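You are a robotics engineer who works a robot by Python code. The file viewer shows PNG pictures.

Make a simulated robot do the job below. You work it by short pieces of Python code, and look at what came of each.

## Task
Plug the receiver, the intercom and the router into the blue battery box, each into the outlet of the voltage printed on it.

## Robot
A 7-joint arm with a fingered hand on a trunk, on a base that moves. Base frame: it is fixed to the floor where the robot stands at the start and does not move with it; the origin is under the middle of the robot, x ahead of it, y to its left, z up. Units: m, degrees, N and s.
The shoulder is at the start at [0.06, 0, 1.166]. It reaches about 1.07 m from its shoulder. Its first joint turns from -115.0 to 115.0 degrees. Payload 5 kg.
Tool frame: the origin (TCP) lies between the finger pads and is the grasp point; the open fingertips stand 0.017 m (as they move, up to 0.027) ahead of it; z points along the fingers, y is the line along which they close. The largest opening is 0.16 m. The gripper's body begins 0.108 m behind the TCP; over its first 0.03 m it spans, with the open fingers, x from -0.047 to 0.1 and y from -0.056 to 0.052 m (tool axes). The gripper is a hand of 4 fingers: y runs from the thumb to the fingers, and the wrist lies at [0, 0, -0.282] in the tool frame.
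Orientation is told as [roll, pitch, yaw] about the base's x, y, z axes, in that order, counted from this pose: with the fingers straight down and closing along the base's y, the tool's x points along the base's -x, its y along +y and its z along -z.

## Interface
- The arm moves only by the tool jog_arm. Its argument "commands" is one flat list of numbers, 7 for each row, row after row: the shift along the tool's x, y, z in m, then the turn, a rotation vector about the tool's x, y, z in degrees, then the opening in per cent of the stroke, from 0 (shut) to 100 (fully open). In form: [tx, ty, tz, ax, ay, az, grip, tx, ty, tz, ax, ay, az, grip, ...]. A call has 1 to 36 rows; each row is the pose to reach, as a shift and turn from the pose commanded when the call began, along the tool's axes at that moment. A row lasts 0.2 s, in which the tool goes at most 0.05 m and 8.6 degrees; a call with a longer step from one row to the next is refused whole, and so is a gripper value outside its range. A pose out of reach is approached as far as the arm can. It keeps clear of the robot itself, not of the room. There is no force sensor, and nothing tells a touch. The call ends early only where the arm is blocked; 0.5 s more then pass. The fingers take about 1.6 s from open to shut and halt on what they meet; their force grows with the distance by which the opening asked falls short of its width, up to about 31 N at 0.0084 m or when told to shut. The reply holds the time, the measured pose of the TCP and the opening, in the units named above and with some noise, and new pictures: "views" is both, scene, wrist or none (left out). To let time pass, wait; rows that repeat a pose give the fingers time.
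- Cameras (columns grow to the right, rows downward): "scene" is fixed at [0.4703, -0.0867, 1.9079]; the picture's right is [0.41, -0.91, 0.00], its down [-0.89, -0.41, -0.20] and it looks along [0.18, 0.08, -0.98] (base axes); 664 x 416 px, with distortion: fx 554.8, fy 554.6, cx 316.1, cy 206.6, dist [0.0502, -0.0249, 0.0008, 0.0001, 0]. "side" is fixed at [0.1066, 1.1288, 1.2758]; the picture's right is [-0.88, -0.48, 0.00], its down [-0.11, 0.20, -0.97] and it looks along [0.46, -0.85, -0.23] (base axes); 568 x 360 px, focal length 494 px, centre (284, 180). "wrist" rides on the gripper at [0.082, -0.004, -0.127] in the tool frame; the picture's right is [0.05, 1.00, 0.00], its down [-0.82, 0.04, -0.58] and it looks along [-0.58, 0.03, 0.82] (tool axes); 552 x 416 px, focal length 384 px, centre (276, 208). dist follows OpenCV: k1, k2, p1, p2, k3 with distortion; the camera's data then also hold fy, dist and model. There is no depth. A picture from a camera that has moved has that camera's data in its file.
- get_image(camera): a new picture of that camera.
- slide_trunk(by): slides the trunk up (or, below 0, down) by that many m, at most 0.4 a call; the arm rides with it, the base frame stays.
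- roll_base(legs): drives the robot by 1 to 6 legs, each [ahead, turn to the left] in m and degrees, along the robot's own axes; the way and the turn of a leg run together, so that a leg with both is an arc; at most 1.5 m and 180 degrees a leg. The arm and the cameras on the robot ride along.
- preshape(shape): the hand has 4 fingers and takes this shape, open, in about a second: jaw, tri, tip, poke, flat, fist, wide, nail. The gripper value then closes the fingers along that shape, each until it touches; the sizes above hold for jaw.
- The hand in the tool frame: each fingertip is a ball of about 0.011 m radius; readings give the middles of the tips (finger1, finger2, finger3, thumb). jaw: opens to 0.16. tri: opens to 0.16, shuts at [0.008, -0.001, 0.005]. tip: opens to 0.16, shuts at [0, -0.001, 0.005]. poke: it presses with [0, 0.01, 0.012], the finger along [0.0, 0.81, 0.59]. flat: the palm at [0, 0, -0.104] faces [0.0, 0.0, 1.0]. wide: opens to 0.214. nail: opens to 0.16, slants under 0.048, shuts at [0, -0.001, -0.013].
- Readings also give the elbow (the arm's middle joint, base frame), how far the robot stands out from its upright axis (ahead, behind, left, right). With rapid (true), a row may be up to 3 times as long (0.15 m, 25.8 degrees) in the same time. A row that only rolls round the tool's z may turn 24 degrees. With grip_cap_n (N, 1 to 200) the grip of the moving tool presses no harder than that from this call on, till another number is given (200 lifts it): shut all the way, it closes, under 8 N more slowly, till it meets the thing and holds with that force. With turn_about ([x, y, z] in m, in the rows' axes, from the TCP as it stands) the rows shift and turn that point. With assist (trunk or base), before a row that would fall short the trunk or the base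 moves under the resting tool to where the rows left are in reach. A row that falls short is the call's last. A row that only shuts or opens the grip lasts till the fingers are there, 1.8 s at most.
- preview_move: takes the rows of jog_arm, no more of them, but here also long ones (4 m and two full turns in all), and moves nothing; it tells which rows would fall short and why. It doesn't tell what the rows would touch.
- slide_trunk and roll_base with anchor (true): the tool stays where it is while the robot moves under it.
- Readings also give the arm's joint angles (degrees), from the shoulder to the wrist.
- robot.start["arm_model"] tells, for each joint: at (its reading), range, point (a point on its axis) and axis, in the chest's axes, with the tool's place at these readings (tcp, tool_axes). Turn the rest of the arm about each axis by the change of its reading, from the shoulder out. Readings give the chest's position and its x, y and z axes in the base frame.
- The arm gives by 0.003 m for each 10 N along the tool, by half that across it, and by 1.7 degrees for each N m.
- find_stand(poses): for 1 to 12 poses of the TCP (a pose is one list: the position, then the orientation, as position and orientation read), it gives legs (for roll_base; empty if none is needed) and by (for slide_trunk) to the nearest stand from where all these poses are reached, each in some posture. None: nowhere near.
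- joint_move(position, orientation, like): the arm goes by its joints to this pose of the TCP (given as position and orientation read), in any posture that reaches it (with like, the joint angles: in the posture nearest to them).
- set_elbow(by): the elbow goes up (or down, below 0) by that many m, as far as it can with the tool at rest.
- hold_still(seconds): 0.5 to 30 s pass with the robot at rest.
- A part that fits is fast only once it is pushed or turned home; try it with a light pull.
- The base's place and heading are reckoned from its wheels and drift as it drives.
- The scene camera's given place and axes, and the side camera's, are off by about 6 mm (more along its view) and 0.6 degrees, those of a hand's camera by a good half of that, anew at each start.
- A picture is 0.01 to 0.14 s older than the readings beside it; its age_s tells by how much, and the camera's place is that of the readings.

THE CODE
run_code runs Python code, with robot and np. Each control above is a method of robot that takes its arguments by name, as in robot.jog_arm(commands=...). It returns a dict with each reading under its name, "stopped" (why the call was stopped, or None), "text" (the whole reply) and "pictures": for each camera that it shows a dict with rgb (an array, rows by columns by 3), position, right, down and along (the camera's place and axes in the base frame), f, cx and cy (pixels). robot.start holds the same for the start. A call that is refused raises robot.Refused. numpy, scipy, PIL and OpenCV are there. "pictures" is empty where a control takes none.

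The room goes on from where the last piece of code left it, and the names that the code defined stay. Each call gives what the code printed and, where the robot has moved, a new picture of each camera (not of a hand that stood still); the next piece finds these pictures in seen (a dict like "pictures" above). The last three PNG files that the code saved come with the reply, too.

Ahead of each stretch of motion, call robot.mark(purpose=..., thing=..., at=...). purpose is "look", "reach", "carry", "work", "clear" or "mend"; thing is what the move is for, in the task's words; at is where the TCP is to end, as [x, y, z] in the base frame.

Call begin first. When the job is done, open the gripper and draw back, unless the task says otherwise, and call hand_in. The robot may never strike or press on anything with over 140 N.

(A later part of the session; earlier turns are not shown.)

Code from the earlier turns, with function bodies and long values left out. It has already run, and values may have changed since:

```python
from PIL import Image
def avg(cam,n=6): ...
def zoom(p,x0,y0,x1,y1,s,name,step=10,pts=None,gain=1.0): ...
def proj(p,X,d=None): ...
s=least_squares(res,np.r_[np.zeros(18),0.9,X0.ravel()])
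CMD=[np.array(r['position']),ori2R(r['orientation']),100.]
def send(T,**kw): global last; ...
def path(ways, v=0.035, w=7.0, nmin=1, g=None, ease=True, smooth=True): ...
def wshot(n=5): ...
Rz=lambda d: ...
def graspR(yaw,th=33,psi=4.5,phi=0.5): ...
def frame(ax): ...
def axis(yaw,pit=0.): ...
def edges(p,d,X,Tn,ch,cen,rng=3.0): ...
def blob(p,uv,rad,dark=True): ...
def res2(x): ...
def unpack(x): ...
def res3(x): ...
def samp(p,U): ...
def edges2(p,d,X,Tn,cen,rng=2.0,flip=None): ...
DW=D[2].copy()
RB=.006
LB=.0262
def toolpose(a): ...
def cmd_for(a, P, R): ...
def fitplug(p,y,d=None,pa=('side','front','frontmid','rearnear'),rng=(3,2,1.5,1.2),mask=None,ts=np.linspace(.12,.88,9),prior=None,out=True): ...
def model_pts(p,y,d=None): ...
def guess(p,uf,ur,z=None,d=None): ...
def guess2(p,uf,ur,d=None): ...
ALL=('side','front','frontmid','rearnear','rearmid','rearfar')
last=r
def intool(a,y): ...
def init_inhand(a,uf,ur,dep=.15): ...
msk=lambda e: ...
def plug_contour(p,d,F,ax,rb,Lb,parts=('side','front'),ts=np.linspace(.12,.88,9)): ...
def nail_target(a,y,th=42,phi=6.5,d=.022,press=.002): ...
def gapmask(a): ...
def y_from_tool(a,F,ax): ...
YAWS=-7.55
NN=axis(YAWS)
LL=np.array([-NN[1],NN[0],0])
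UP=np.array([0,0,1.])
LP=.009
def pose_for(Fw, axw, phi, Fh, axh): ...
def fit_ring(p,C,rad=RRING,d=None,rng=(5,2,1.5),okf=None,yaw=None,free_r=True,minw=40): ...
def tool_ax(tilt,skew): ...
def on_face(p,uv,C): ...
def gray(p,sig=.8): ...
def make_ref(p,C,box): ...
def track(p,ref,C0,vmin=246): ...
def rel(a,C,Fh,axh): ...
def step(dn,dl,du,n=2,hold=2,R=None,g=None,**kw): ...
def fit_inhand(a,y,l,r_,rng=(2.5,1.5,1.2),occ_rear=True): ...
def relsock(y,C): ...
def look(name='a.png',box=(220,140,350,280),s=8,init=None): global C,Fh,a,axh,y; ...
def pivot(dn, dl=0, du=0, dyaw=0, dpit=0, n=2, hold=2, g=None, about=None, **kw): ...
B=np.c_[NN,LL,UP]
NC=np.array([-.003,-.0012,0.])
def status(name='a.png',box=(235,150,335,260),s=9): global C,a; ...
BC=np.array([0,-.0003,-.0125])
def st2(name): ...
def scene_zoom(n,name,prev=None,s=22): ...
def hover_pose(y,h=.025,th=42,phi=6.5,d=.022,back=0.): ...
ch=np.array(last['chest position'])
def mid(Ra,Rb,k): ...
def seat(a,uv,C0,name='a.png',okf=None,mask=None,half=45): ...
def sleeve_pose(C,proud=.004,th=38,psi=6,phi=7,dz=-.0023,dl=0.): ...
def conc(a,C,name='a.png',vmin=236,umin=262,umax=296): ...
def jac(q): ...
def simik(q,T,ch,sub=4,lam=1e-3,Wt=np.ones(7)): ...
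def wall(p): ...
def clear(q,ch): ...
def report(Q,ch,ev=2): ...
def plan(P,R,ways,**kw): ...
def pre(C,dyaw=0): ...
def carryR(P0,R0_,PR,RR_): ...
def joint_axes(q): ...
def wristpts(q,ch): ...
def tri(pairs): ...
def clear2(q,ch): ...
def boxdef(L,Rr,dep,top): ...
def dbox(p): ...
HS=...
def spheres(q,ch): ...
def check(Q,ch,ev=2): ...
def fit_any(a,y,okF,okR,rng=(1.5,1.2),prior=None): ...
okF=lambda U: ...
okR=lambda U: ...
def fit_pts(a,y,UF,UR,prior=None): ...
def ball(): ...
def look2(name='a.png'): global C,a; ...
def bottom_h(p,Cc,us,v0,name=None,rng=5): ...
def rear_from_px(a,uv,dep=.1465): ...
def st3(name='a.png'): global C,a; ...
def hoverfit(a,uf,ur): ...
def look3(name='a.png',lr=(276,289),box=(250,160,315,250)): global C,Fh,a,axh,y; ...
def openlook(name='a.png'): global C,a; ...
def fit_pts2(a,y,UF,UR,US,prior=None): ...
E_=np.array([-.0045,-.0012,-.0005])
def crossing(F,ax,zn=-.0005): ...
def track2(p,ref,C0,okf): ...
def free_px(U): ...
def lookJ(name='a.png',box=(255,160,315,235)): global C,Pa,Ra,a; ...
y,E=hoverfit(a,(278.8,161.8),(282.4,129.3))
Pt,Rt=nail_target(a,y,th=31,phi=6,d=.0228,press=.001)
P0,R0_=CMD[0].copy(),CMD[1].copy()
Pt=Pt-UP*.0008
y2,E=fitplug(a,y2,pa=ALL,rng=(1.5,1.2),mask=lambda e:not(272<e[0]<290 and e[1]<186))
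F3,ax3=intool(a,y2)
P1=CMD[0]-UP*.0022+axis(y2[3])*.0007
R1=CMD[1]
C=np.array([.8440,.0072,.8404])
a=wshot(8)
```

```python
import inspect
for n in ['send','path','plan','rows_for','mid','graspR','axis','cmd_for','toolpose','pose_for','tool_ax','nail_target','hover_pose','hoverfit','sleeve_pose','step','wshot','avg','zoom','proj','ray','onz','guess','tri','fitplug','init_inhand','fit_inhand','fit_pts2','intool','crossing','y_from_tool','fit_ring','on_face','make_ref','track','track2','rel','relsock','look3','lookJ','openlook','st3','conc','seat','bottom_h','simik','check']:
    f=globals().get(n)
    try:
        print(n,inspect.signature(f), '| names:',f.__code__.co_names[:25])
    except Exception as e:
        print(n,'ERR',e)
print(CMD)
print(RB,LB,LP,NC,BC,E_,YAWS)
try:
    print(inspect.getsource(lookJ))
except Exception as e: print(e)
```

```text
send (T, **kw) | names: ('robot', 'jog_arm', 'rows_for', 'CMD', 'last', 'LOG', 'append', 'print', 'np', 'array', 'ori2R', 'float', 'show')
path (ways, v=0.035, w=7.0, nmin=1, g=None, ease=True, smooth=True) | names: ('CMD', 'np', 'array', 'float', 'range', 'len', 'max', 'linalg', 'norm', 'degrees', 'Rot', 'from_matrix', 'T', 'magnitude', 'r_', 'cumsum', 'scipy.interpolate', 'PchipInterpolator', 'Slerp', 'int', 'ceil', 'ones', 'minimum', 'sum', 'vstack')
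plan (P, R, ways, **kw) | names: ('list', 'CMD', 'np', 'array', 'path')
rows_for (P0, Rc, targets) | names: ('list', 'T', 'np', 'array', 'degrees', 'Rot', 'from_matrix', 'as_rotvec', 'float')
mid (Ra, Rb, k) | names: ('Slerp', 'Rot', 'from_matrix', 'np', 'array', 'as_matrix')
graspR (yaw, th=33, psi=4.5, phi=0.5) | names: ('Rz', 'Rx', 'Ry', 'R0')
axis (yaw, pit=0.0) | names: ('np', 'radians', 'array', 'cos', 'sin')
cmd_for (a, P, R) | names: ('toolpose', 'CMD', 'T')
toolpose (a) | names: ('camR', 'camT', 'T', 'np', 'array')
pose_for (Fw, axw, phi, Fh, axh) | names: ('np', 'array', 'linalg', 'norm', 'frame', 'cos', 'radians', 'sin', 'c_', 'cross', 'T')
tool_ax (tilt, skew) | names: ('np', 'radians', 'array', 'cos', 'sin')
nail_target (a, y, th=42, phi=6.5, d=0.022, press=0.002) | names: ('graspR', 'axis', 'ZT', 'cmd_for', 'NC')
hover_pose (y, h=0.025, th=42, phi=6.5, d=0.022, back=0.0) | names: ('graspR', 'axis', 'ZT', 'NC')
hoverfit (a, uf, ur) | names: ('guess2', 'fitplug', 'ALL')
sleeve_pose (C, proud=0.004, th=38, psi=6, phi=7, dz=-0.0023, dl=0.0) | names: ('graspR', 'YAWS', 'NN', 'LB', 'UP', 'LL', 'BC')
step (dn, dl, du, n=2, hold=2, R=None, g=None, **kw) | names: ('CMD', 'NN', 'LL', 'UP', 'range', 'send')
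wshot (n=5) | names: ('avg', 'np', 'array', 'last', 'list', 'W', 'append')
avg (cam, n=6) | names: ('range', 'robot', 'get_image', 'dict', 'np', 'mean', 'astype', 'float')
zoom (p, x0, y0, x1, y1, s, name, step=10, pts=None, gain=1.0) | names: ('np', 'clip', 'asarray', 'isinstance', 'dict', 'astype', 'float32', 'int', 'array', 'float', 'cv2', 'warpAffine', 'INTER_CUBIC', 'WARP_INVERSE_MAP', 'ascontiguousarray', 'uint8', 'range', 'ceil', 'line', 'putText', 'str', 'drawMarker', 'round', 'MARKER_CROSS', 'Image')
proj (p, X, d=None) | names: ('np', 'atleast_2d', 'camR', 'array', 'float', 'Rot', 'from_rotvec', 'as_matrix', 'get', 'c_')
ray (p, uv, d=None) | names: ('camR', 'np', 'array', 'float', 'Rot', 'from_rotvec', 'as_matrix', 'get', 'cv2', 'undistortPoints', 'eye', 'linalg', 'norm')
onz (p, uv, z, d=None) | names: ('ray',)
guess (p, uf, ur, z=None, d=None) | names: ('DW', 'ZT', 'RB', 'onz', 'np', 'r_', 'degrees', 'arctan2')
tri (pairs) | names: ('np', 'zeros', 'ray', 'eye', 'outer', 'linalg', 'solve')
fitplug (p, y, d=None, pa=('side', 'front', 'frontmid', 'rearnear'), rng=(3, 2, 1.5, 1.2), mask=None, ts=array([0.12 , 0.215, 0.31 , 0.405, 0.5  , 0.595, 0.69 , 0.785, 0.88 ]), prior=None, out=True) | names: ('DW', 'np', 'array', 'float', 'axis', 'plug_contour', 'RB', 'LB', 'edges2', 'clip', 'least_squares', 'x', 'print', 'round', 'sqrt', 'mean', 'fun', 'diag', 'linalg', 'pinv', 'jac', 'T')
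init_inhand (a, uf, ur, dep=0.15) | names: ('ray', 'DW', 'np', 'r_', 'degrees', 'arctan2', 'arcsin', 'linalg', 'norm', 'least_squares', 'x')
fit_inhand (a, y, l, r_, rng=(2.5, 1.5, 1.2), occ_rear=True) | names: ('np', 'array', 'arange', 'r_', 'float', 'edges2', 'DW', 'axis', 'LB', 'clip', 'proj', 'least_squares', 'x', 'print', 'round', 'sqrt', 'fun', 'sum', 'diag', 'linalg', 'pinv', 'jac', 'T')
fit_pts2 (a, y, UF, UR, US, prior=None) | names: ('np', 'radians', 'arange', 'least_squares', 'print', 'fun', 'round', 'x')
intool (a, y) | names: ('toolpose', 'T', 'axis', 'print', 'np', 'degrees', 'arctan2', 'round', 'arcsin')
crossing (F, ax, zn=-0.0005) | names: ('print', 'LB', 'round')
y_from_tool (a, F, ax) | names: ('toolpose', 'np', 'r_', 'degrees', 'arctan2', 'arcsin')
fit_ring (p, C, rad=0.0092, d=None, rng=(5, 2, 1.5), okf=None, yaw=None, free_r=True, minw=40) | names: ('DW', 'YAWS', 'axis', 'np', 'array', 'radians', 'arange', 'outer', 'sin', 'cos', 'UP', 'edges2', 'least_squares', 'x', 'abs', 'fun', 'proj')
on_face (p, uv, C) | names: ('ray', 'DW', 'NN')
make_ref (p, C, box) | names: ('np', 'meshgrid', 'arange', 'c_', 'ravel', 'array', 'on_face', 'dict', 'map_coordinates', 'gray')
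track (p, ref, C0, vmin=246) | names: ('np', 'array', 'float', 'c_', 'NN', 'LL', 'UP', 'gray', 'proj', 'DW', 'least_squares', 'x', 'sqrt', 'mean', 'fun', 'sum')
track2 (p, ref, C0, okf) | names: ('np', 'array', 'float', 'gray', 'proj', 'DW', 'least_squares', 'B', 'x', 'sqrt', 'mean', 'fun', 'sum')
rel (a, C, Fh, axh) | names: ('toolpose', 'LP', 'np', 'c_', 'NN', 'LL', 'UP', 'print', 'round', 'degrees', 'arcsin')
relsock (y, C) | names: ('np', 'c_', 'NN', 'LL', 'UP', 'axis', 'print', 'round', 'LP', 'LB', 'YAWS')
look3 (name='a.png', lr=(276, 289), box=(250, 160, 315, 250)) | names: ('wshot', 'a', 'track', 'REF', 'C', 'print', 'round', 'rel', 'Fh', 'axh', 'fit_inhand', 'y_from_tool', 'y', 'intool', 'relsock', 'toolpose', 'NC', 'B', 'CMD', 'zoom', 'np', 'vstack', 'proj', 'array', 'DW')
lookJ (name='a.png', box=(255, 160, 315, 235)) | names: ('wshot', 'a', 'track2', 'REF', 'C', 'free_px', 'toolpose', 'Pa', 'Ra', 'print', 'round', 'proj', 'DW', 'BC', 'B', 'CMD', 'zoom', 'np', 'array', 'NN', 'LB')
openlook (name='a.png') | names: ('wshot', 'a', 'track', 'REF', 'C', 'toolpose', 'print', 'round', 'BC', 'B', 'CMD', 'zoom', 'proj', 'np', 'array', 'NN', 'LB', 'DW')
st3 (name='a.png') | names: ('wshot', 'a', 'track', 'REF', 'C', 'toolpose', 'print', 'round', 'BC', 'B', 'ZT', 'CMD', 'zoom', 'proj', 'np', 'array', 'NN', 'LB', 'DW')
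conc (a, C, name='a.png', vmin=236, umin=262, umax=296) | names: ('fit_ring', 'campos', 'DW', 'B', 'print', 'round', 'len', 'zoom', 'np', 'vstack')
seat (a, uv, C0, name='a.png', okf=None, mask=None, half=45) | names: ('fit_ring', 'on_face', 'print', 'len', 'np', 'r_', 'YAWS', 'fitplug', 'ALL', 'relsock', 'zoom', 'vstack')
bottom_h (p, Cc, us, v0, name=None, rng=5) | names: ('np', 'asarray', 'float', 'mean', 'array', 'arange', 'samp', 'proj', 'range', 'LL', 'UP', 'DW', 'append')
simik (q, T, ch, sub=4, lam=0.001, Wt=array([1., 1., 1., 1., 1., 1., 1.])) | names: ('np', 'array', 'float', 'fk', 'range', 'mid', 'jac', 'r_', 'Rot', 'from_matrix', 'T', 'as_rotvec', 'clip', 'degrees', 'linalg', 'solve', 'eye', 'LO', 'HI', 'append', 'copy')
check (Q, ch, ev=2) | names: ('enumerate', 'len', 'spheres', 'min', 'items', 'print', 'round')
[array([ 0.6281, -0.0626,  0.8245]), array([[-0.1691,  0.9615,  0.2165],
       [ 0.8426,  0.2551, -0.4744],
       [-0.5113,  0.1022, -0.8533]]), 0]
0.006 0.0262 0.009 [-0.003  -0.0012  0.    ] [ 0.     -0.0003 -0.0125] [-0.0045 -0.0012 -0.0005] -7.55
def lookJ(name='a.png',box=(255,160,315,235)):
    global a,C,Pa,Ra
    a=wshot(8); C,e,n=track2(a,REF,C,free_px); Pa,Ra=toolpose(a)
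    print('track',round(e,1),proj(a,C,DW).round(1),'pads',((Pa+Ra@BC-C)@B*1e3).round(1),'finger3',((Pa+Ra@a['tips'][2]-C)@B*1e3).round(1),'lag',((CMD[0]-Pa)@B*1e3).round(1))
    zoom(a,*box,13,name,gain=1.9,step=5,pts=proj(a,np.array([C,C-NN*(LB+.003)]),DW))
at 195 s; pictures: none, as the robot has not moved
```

```python
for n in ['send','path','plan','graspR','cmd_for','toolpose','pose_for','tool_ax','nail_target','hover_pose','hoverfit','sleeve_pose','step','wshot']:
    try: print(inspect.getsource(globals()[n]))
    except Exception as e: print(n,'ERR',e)
a=wshot(10)
zoom(a,250,160,315,250,11,'a.png',gain=1.6,step=5)
Image.fromarray(np.clip(np.asarray(a['rgb']),0,255).astype(np.uint8)).resize((1104,832)).save('b.png')
s=avg('scene',4); Image.fromarray(np.clip(np.asarray(s['rgb']),0,255).astype(np.uint8)).resize((1328,832)).save('c.png')
```

```text
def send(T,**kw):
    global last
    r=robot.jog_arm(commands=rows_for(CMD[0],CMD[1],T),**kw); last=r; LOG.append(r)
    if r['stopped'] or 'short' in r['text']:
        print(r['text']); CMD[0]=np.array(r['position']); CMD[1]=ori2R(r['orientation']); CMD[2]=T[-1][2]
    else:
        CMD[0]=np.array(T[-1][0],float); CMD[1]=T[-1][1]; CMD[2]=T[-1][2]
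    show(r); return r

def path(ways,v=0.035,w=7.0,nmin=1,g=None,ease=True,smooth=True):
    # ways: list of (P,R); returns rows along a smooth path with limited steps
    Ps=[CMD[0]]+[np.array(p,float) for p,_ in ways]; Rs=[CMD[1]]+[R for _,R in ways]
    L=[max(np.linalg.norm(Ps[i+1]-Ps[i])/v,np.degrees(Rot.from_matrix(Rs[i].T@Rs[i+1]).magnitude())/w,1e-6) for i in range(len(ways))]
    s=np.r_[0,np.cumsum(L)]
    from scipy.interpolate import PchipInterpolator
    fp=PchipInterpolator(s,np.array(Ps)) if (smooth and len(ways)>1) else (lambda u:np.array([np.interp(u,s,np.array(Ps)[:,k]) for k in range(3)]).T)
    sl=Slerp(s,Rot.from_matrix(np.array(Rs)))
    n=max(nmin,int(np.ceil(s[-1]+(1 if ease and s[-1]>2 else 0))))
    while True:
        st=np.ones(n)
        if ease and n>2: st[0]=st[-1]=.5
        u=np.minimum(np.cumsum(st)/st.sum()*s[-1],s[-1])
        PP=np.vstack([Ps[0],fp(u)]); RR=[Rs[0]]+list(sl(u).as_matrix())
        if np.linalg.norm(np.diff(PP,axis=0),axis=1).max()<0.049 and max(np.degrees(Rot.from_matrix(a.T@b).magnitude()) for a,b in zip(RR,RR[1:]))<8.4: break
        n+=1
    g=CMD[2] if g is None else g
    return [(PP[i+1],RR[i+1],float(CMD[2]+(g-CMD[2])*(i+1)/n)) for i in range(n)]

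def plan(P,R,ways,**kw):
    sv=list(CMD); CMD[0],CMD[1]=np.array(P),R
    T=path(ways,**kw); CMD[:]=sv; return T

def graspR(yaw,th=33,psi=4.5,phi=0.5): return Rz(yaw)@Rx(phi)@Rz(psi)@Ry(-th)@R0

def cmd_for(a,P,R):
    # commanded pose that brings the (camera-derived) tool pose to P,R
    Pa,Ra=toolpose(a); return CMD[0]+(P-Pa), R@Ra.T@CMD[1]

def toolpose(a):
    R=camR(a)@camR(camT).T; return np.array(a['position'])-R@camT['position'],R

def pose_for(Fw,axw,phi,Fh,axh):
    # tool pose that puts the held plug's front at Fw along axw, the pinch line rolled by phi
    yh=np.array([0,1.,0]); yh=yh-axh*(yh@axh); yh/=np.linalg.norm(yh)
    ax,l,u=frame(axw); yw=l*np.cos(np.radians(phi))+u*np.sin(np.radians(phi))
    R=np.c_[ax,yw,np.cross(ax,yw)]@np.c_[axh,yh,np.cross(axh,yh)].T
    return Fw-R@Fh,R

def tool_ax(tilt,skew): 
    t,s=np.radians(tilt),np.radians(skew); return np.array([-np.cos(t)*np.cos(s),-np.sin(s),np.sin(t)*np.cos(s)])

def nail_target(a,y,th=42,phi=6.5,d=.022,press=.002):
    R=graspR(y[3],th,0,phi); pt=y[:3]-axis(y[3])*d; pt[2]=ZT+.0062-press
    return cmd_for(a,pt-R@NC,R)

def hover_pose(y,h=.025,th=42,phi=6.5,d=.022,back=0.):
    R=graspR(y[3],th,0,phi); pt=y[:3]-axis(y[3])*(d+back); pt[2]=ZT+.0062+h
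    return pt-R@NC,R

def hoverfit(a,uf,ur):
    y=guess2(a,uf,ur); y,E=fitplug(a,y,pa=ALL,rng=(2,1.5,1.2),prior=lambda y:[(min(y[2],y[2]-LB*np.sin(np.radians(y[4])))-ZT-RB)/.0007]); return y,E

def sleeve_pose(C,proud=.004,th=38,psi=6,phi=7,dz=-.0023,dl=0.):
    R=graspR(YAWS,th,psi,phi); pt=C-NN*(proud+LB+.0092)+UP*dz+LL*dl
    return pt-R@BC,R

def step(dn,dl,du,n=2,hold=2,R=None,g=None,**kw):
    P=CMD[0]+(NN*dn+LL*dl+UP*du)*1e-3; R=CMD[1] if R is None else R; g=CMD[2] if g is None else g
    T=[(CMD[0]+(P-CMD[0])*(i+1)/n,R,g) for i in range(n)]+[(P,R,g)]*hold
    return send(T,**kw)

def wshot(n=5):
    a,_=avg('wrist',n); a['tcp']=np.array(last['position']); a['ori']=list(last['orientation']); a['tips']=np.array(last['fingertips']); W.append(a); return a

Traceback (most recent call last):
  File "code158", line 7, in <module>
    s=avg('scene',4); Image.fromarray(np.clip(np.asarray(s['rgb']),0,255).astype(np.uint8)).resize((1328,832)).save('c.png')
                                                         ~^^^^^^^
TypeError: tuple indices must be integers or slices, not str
at 195 s; pictures: a.png, b.png
```

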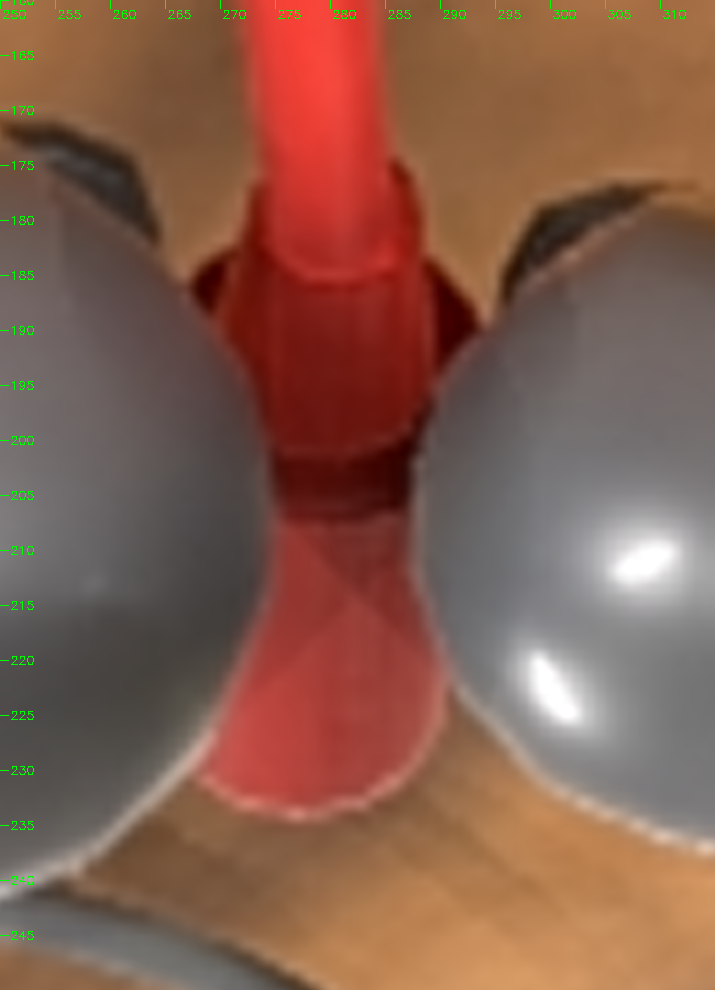

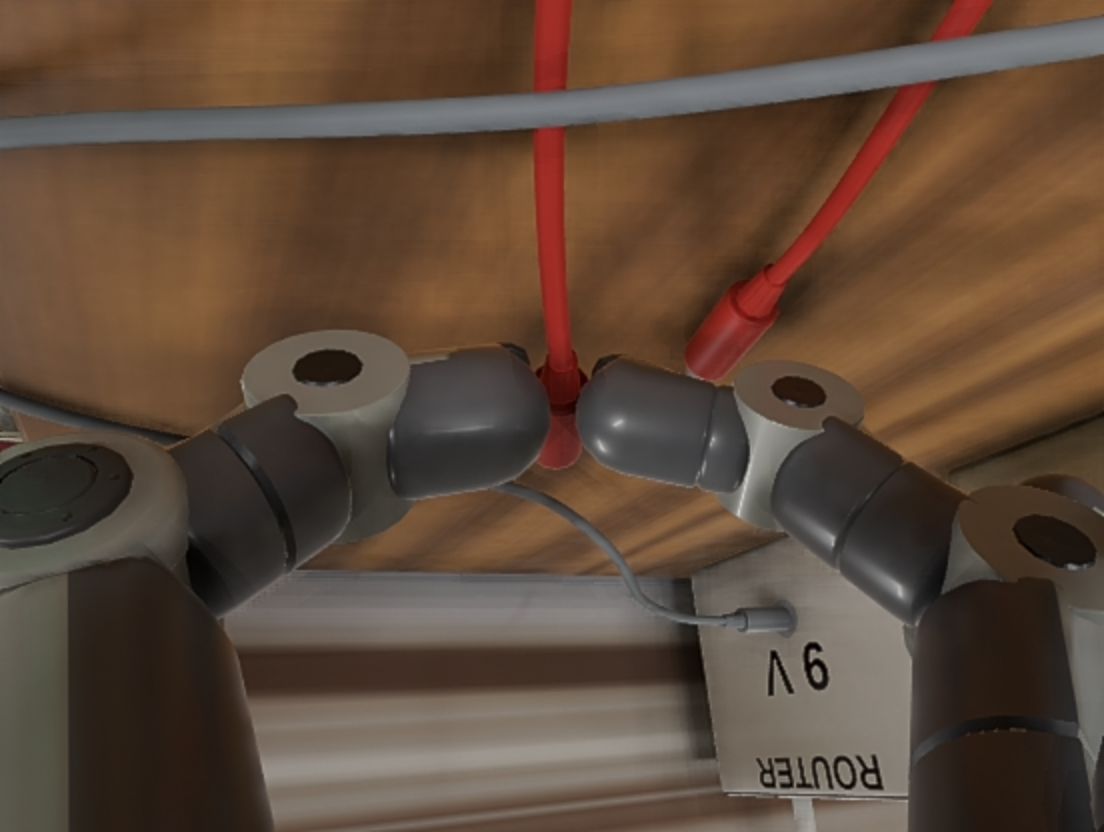

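```python
y=init_inhand(a,(277.5,222),(280,194.5),dep=.148)
y,E=fit_inhand(a,y,274.5,287.5); Fh,axh=intool(a,y); crossing(Fh,axh); print(y)
zoom(a,250,160,315,250,11,'a.png',gain=1.6,step=5,pts=E)
s,_=avg('scene',4); Image.fromarray(np.clip(np.asarray(s['rgb']),0,255).astype(np.uint8)).resize((1328,832),Image.BICUBIC).save('c.png')
s2,_=avg('side',4); Image.fromarray(np.clip(np.asarray(s2['rgb']),0,255).astype(np.uint8)).resize((1136,720),Image.BICUBIC).save('b.png')
```

```text
inhand rms 0.09 32 sd [0.0003 0.0008 0.0003 0.2529 0.2485]
front in tool [-0.0246 -0.0018  0.0105] tilt 28.0 skew -0.9
contact d 23.4 mm, x_c -3.9, y -2.2; rear in tool [-1.4 -2.2 -1.8]
[  0.6312  -0.0906   0.8296 -74.7434   3.2031]
at 195 s; pictures: a.png, c.png, b.png
```

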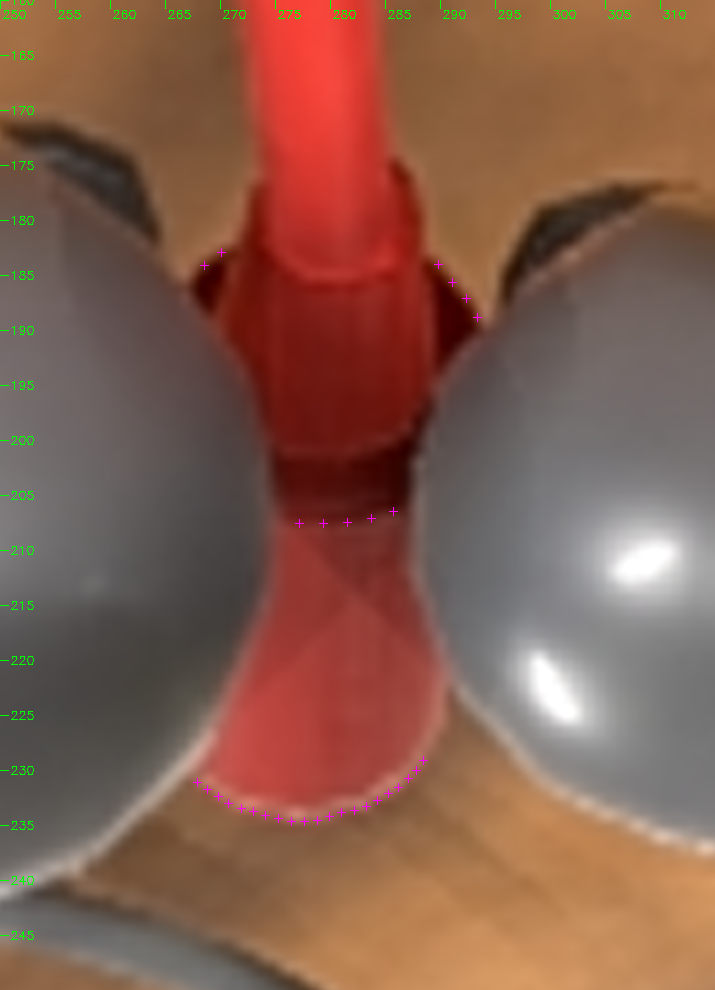

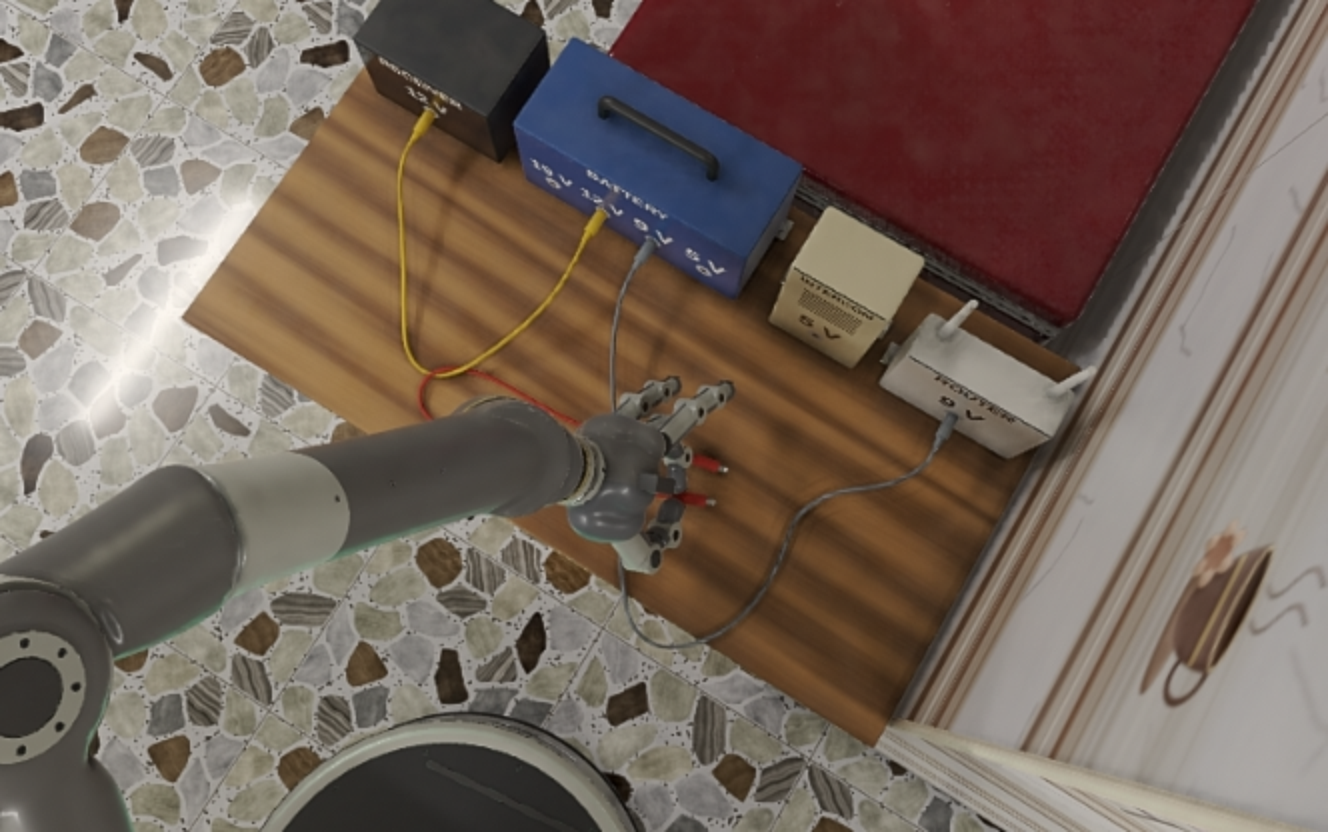

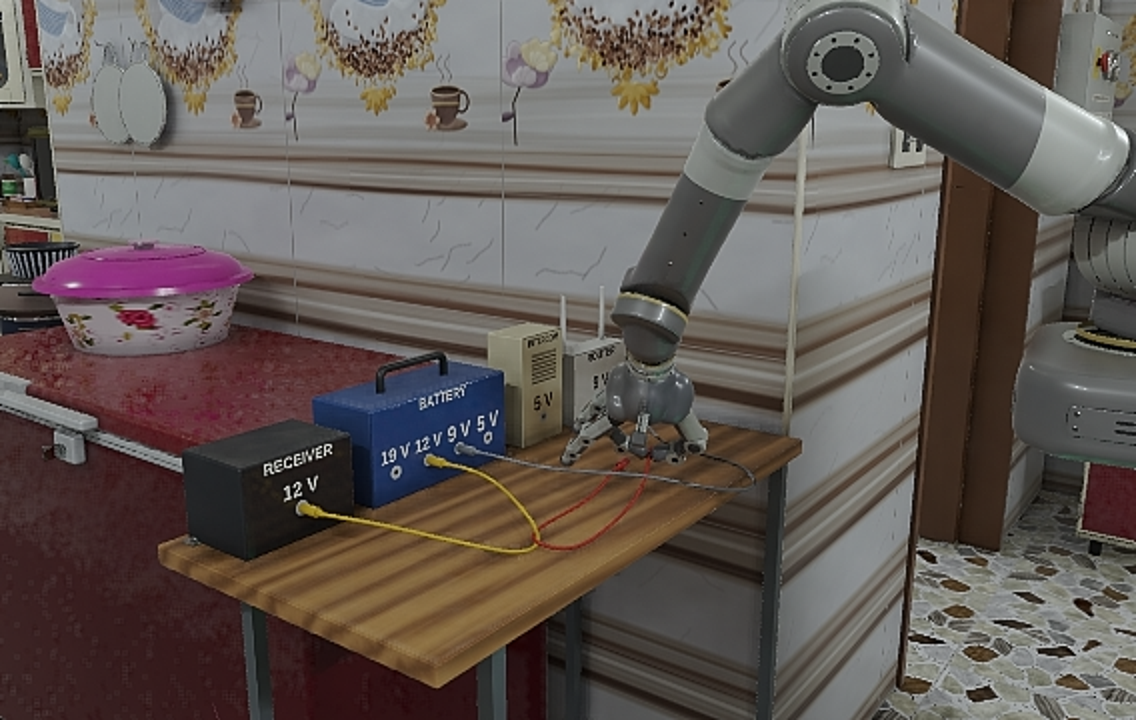

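```python
print(HS)
C=np.array([0.8443,0.0069,0.8404])
Fh0,axh0=Fh.copy(),axh.copy()
Fh=Fh-np.array([-0.58,0.03,0.82])*0.001
b9=np.array([0.8523,0.067,.8404]); b12=b9+LL*.0606
GREY=np.array([b9,b9-NN*.045,[.76,.068,.83],[.71,.052,.818],[.66,.03,.81],[.585,-.015,.805]])
YEL=np.array([b12,b12-NN*.045,[.77,.137,.83],[.72,.155,.818],[.665,.2,.808]])
def dpoly(p,L):
    return min(np.linalg.norm(p-(A+(Bq-A)*np.clip((p-A)@(Bq-A)/((Bq-A)@(Bq-A)),0,1))) for A,Bq in zip(L,L[1:]))
def cordcheck(Q,ch,Ls,ev=2):
    for i,q in enumerate(Q):
        if i%ev and i<len(Q)-1: continue
        S=spheres(q,ch); print(i,[('%.3f %s'%min((dpoly(p,L)-r-.004,k) for k,(p,r) in S.items())) for L in Ls])
R1=graspR(YAWS,40,3,18); P1=C-NN*.027-UP*.006-R1@Fh
print(P1,(R1@axh)@B)
Rm=mid(CMD[1],R1,.6); Pm=np.array([.71,-.025,.85])
Rn=mid(CMD[1],R1,.95); Pn=P1-NN*.022+UP*.008
T=path([(Pm,Rm),(Pn,Rn),(P1,R1)],v=.02,w=6)
q0=np.array(last['joints']) if 'joints' in last else None
print(last.keys(),len(T))
```

```text
{'palm': ((0, 0, -0.135), 0.06), 'cam': ((0.085, -0.004, -0.127), 0.022), 'bump': ((-0.05, 0.02, -0.12), 0.016), 'fl': ((0, 0, -0.2), 0.042), 'thumb': ((0, -0.066, -0.05), 0.019), 'thumb2': ((0, -0.05, -0.03), 0.016), 'f1': ((0.03, 0.125, -0.015), 0.011), 'f3': ((-0.03, 0.125, -0.015), 0.011), 'f3c': ((-0.03, 0.11, -0.003), 0.011), 'f1c': ((0.03, 0.11, -0.003), 0.011), 'f3k': ((-0.03, 0.1, -0.05), 0.014)}
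[0.7935 0.0167 0.8269] [ 0.9758 -0.0014  0.2188]
dict_keys(['stopped', 'text', 't', 'position', 'orientation', 'grip_width', 'shape', 'fingertips', 'joint angles', 'elbow', "joints allow a turn about the tool's z of", 'trunk travel left (down, up)', 'robot x, y, heading', 'stands out', 'chest position', 'chest axes', 'pictures']) 14
at 195 s; pictures: none, as the robot has not moved
```

```python
q0=np.array(last['joint angles']); print(ch,last['chest position'],np.array(last['fingertips']))
Q=simik(q0,T,ch); check(Q,ch); cordcheck(Q,ch,[GREY,YEL])
for ph in (12,18):
    R2=graspR(YAWS,56,5.5,ph); P2=C-NN*.0325+UP*.005-R2@BC
    R3=graspR(YAWS,56,5.5,ph); P3=C-NN*.045+UP*.005-R2@BC
    T2=plan(P1,R1,[(P3,R3),(P2,R2)],v=.005,w=4); Q2=simik(Q[-1],T2,ch); print('phi',ph); check(Q2,ch); cordcheck(Q2,ch,[GREY,YEL])
```

```text
[0.0008 0.0003 1.1658] [-0.0001, -0.0003, 1.166] [[ 0.0301  0.108  -0.0017]
 [-0.0002  0.0101 -0.011 ]
 [-0.0296  0.1065 -0.002 ]
 [ 0.     -0.0168 -0.0138]]
0 [-41.  56. -41. 109.   3.  19. -10.] box 0.074 f3 itc wall 0.268 thumb table 0.016 f1c
2 [-38.  52. -38. 113.   1.   7. -14.] box 0.065 f3 bat wall 0.262 thumb table 0.032 f1c
4 [-34.  49. -34. 114.  -2.  -3. -18.] box 0.059 f3 bat wall 0.261 thumb table 0.043 f1c
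6 [-27.  47. -28. 115.  -7. -12. -21.] box 0.055 f3 bat wall 0.264 thumb table 0.045 thumb2
8 [-20.  47. -22. 113. -14. -20. -23.] box 0.051 f3c bat wall 0.272 wr2 table 0.041 thumb2
10 [-13.  49. -16. 109. -23. -25. -23.] box 0.046 f3c bat wall 0.264 wr2 table 0.032 thumb2
12 [ -6.  53. -11. 102. -35. -29. -21.] box 0.032 f3c bat wall 0.246 wr2 table 0.020 thumb2
13 [ -4.  54. -10. 100. -38. -29. -20.] box 0.025 f3c bat wall 0.241 wr2 table 0.016 thumb2
0 ['0.039 f1', '0.118 f1']
2 ['0.027 f1', '0.094 f1']
4 ['0.018 f1c', '0.074 f1']
6 ['0.019 f1c', '0.057 f1']
8 ['0.030 f1c', '0.041 f1c']
10 ['0.046 f3c', '0.018 f1c']
12 ['0.034 cam', '0.003 f1c']
13 ['0.030 cam', '-0.000 f1c']
phi 12
0 [ -6.  54. -12. 101. -33. -31. -23.] box 0.025 f3c bat wall 0.243 wr2 table 0.018 thumb2
2 [-12.  56. -18. 103. -15. -40. -32.] box 0.023 f3c bat wall 0.249 wr2 table 0.025 thumb2
4 [-16.  59. -21. 104.  -2. -49. -37.] box 0.020 f3c bat wall 0.256 wr2 table 0.012 cam
6 [-16.  60. -21. 102.  -3. -47. -37.] box 0.010 f3c bat wall 0.256 wr2 table 0.012 cam
7 [-16.  60. -21. 102.  -3. -47. -37.] box 0.008 f3c bat wall 0.256 wr2 table 0.012 cam
0 ['0.027 cam', '-0.001 f1c']
2 ['0.016 cam', '-0.003 f1c']
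4 ['0.002 cam', '-0.007 f1c']
6 ['0.004 cam', '-0.007 f1c']
7 ['0.005 cam', '-0.007 f1c']
phi 18
0 [ -6.  54. -11. 101. -33. -32. -23.] box 0.025 f3c bat wall 0.240 wr2 table 0.018 thumb2
2 [ -9.  56. -15. 103. -17. -42. -29.] box 0.023 f3c bat wall 0.239 wr2 table 0.022 thumb2
4 [-11.  59. -16. 104.  -5. -52. -34.] box 0.020 f3c bat wall 0.240 wr2 table 0.011 cam
6 [-11.  60. -16. 102.  -6. -51. -33.] box 0.010 f3c bat wall 0.240 wr2 table 0.011 cam
7 [-10.  60. -16. 102.  -6. -50. -33.] box 0.008 f3c bat wall 0.240 wr2 table 0.011 cam
0 ['0.027 cam', '0.000 f1c']
2 ['0.015 cam', '0.003 f1c']
4 ['0.000 cam', '0.001 f1c']
6 ['0.002 cam', '-0.001 f1c']
7 ['0.003 cam', '-0.001 f1c']
at 195 s; pictures: none, as the robot has not moved
```

```python
R1=graspR(YAWS,40,3,20); P1=C-NN*.027-UP*.005-R1@Fh
Rm=mid(CMD[1],R1,.6); Pm=np.array([.71,-.025,.848])
Rn=mid(CMD[1],R1,.95); Pn=P1-NN*.022+UP*.008
P1c,R1c=P1+np.array([-.0003,0,-.001]),R1
T=path([(Pm,Rm),(Pn,Rn),(P1c,R1c)],v=.02,w=6); T+= [T[-1]]*2
robot.mark(purpose='carry',thing='red plug to the battery box 5 V outlet',at=[float(v) for v in P1])
r=send(T,grip_cap_n=7)
a=wshot(8)
zoom(a,235,160,335,300,7,'a.png',gain=1.8,step=10,pts=proj(a,np.array([C]),DW))
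Image.fromarray(np.clip(np.asarray(a['rgb'])*1.3,0,255).astype(np.uint8)).resize((1104,832)).save('b.png')
```

```text
t 198.2 pos [0.7933, 0.0157, 0.8286] ori [25.5, -38.1, -21.1] w 0.0022 stopped None
 tips [[0.0305, 0.107, -0.0027], [-0.0002, 0.0101, -0.011], [-0.0296, 0.1079, -0.0027], [-0.0007, -0.0171, -0.0135]]
 q [-2.5, 54.1, -8.4, 100.1, -38.7, -29.7, -19.3] elbow [0.3963, 0.0072, 1.3619] chest [0.0, -0.0004, 1.166]
at 198 s; pictures: scene, wrist, side, a.png, b.png
```

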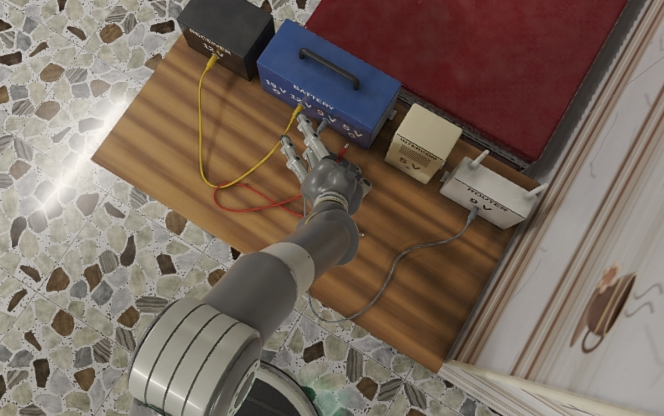

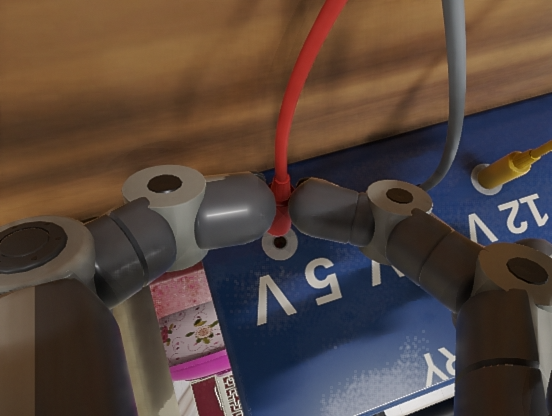

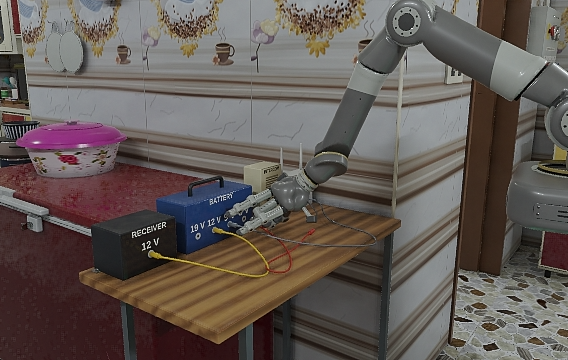

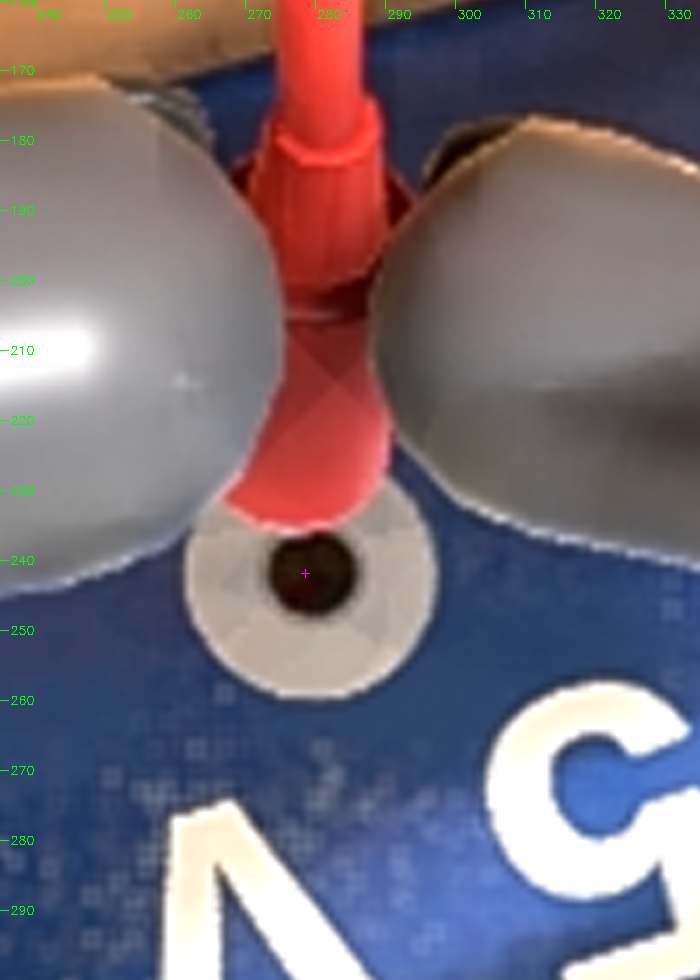

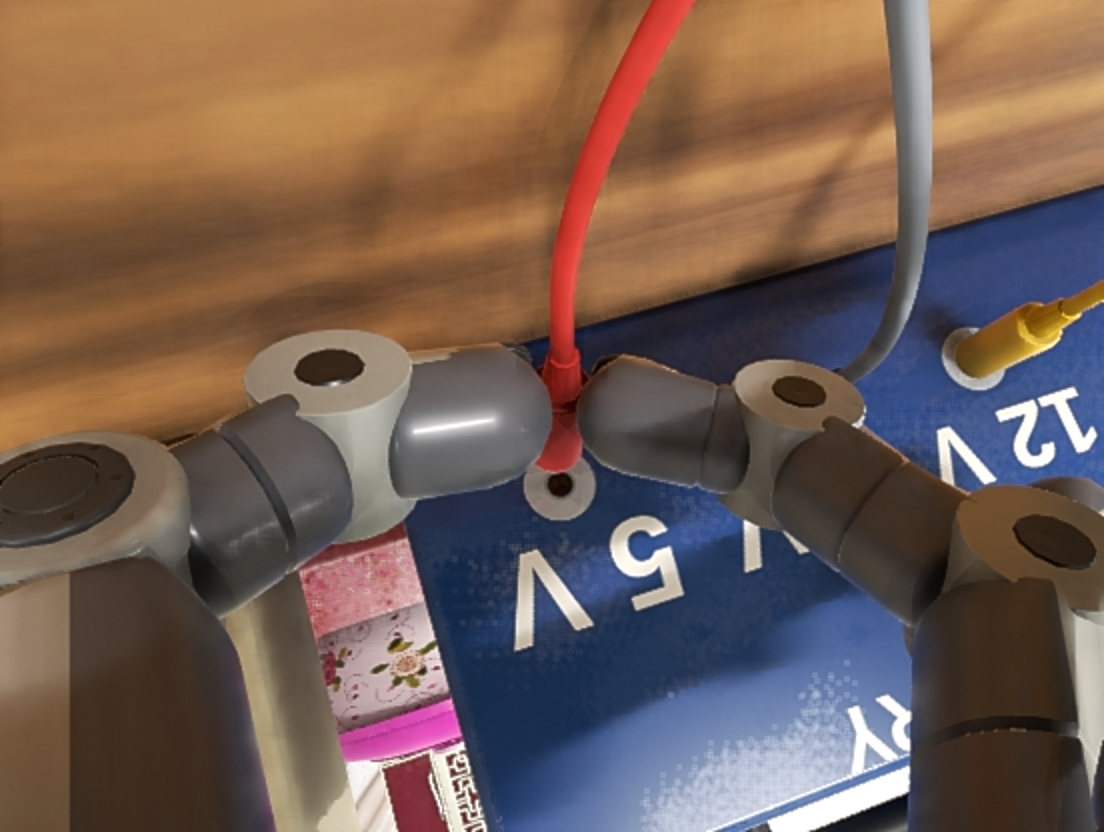

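```python
a=wshot(12)
Cr,rr,u,E1=fit_ring(a,C,rng=(2,1.5,1.2),minw=15,okf=lambda E:E[:,1]>238); print('ring',Cr,rr,u,len(E1))
Ch,rh,u,E2=fit_ring(a,Cr,rad=.0031,rng=(1.5,1.2,1),minw=15,okf=lambda E:E[:,1]>237.5); print('hole',Ch,rh,u,len(E2))
y,E=fit_inhand(a,y_from_tool(a,Fh0,axh0),275,288); F2,ax2=intool(a,y); crossing(F2,ax2); relsock(y,Ch)
zoom(a,250,165,315,265,10,'a.png',gain=1.6,step=5,pts=np.vstack([E,E1,E2]))
```

```text
ring [0.8444 0.0073 0.8404] 0.009242868474107007 [279.3371 241.7649] 26
hole [0.8444 0.0074 0.8405] 0.003202366396700788 [279.5939 241.7283] 34
inhand rms 0.75 33 sd [0.0014 0.0001 0.0002 0.4605 0.4464]
front in tool [-0.028  -0.0016  0.0137] tilt 24.3 skew -0.8
contact d 34.5 mm, x_c 3.4, y -2.1; rear in tool [-4.1 -2.   2.9]
plug front [-23.2  -1.6  -5.1] pin ball [-16.9  -1.8  -3.3] rear [-48.4  -0.6 -12.2] yaw,pitch -2.2 15.8
at 198 s; pictures: a.png
```

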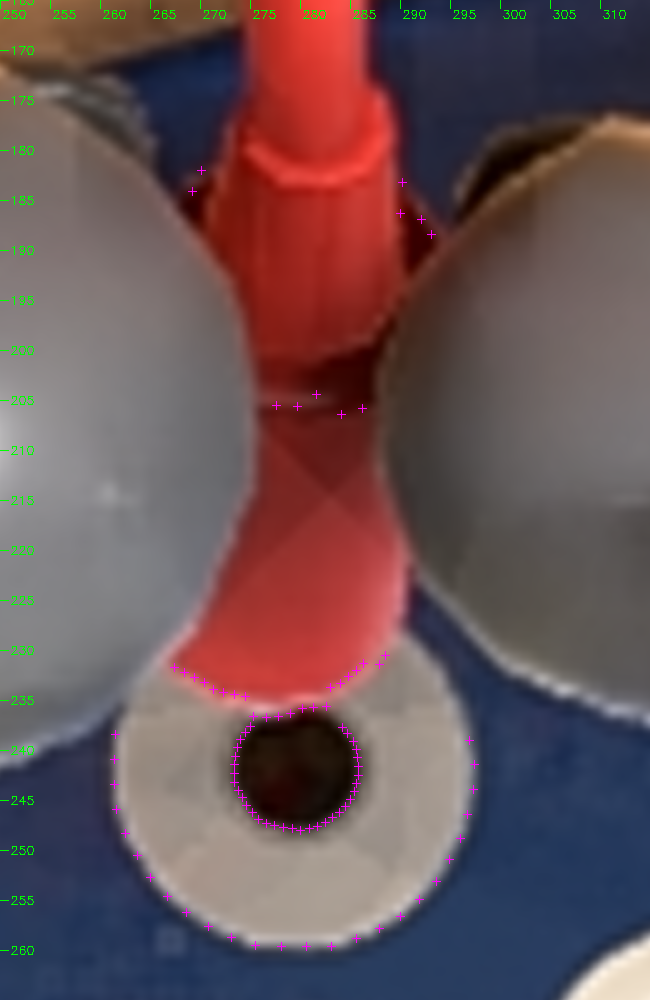

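```python
C=Ch.copy()
zoom(a,260,172,302,242,15,'a.png',gain=2.0,step=2)
G=np.asarray(a['rgb'],float)
for u in (278,281,284): print(u,[int(G[v,u,0]) for v in range(200,212)],[int(G[v,u,1]) for v in range(200,212)])
for u in (270,274,277,281,285,288): print(u,[int(G[v,u,1]) for v in range(228,240)])
```

```text
278 [80, 69, 66, 65, 72, 78, 61, 66, 68, 69, 76, 77] [20, 13, 12, 14, 22, 31, 14, 17, 18, 18, 24, 23]
281 [74, 66, 49, 44, 49, 65, 52, 54, 62, 63, 62, 62] [18, 16, 6, 5, 12, 29, 13, 12, 17, 16, 16, 15]
284 [63, 39, 35, 35, 37, 40, 43, 57, 58, 59, 60, 62] [17, 1, 2, 4, 6, 7, 6, 17, 16, 16, 17, 18]
270 [51, 40, 39, 39, 40, 57, 84, 84, 90, 91, 89, 84]
274 [34, 35, 38, 38, 40, 40, 46, 82, 77, 66, 59, 31]
277 [34, 35, 36, 37, 40, 40, 40, 59, 90, 29, 3, 12]
281 [34, 36, 35, 38, 38, 37, 47, 79, 26, 3, 12, 14]
285 [42, 44, 45, 45, 50, 70, 77, 83, 82, 73, 56, 30]
288 [65, 68, 76, 75, 75, 78, 79, 81, 82, 92, 93, 93]
at 198 s; pictures: a.png
```

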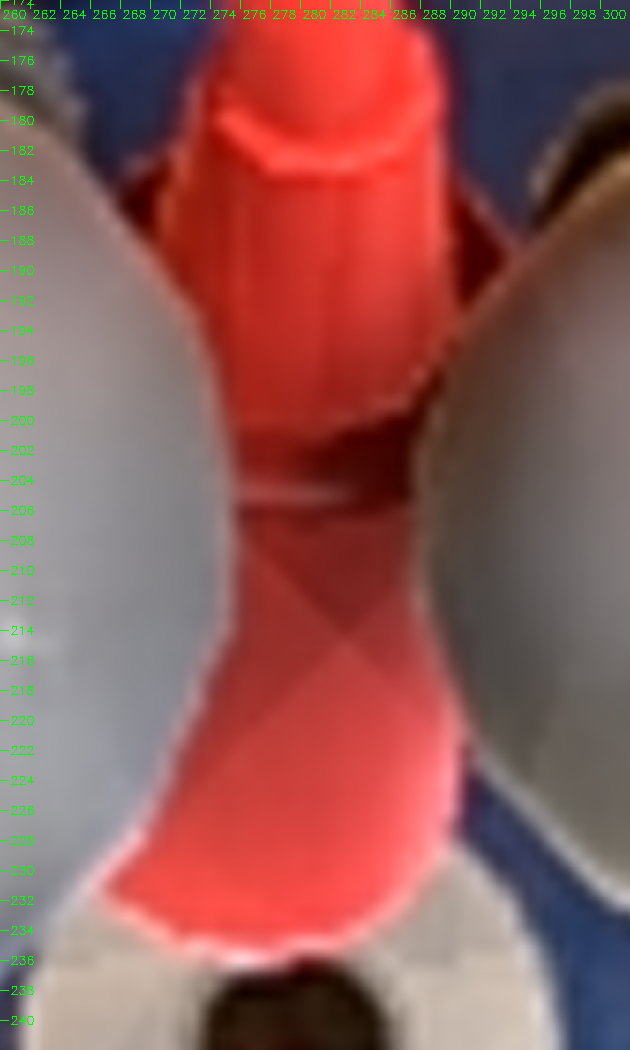

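```python
Pa,Ra=toolpose(a)
UF=[(267.3,231.8),(270,233.2),(274,234.7),(277,235.2),(281,234.6),(285,232.7),(288,229.5)]
UR=[(278,207.0),(281,207.0),(284,206.4),(268.5,183.6),(291,184.9),(293,187.8)]
def pri(y):
    F=Ra.T@(y[:3]-Pa); ax=Ra.T@axis(*y[3:]); d=(F[2]+.0005)/ax[2]
    return [((F-ax*LB)[2]+.0024)/.0003]
y=fit_pts2(a,y_from_tool(a,Fh,axh),UF,UR,[],pri); F2,ax2=intool(a,y); crossing(F2,ax2); relsock(y,C)
y_=fit_pts2(a,y,UF,UR,[]); F3,ax3=intool(a,y_); crossing(F3,ax3); relsock(y_,C)
REF=make_ref(a,C,(235,250,345,335))
print(((Pa+Ra@a['tips'][2]-C)@B*1e3).round(1),((Pa+Ra@a['tips'][0]-C)@B*1e3).round(1),(CMD[0]-Pa)@B*1e3)
```

```text
[ 0.6 -0.7 -0.5  0.3  0.2  0.2 -0.2  0.1  0.  -0.3 -0.3  0.2 -0.3  0.1]
front in tool [-0.0242 -0.0021  0.0095] tilt 27.0 skew -0.4
contact d 22.1 mm, x_c -4.5, y -2.3; rear in tool [-0.8 -2.3 -2.4]
plug front [-28.8  -2.6  -4.6] pin ball [-22.5  -2.8  -3.1] rear [-54.3  -1.8 -10.6] yaw,pitch -1.7 13.2
[ 0.7 -0.6 -0.5  0.3  0.2  0.2 -0.2  0.1  0.1 -0.2 -0.1  0.3 -0.2]
front in tool [-0.0244 -0.0021  0.0097] tilt 26.9 skew -0.4
contact d 22.6 mm, x_c -4.2, y -2.2; rear in tool [-1.  -2.3 -2.2]
plug front [-28.5  -2.6  -4.6] pin ball [-22.2  -2.7  -3.1] rear [-54.   -1.8 -10.6] yaw,pitch -1.7 13.2
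[-37.4  96.3  44.7] [-83.4 106.6   7.4] [ 1.5737  1.5976 -1.4016]
at 198 s; pictures: none, as the robot has not moved
```

```python
Fh,axh=F3.copy(),ax3.copy()
def ball_target(a,nlu,R):
    Bh=Fh+axh*(LP-.0025)
    return cmd_for(a,C+B@np.array(nlu)*1e-3-R@Bh,R)
Pa,Ra=toolpose(a)
Rt=Rz(1.5)@Ra
Pc,Rc=ball_target(a,(-3.5,0,0),Rt)
T=path([(Pc-NN*.006,Rc),(Pc,Rc)],v=.006,w=3); T+=[T[-1]]*2
robot.mark(purpose='work',thing='plug the red lead into the battery box 5 V outlet',at=[float(v) for v in Pc+NN*.012])
r=send(T)
lookJ(box=(252,165,312,245)); rel(a,C,Fh,axh);
```

```text
t 199.7 pos [0.8128, 0.0158, 0.8321] ori [25.8, -38.4, -19.7] w 0.0021 stopped None
 tips [[0.0296, 0.1091, -0.0036], [-0.0002, 0.0101, -0.011], [-0.0296, 0.1089, -0.003], [-0.0007, -0.0171, -0.0135]]
 q [0.0, 55.4, -6.2, 95.9, -45.6, -27.9, -16.1] elbow [0.3977, -0.0086, 1.3525] chest [-0.0001, -0.0004, 1.166]
track 20.4 [[277.4 230.3]] pads [-40.1  -1.7  -1. ] finger3 [-19.7  98.6  48. ] lag [ 0.1  1.7 -0.2]
front [-7.1 -0.5 -2.2] pin ball [-0.83 -0.52 -0.64] yaw,pitch [-0.  13.6] finger3 [-20.  99.  48.]
at 200 s; pictures: scene, wrist, side, a.png
```

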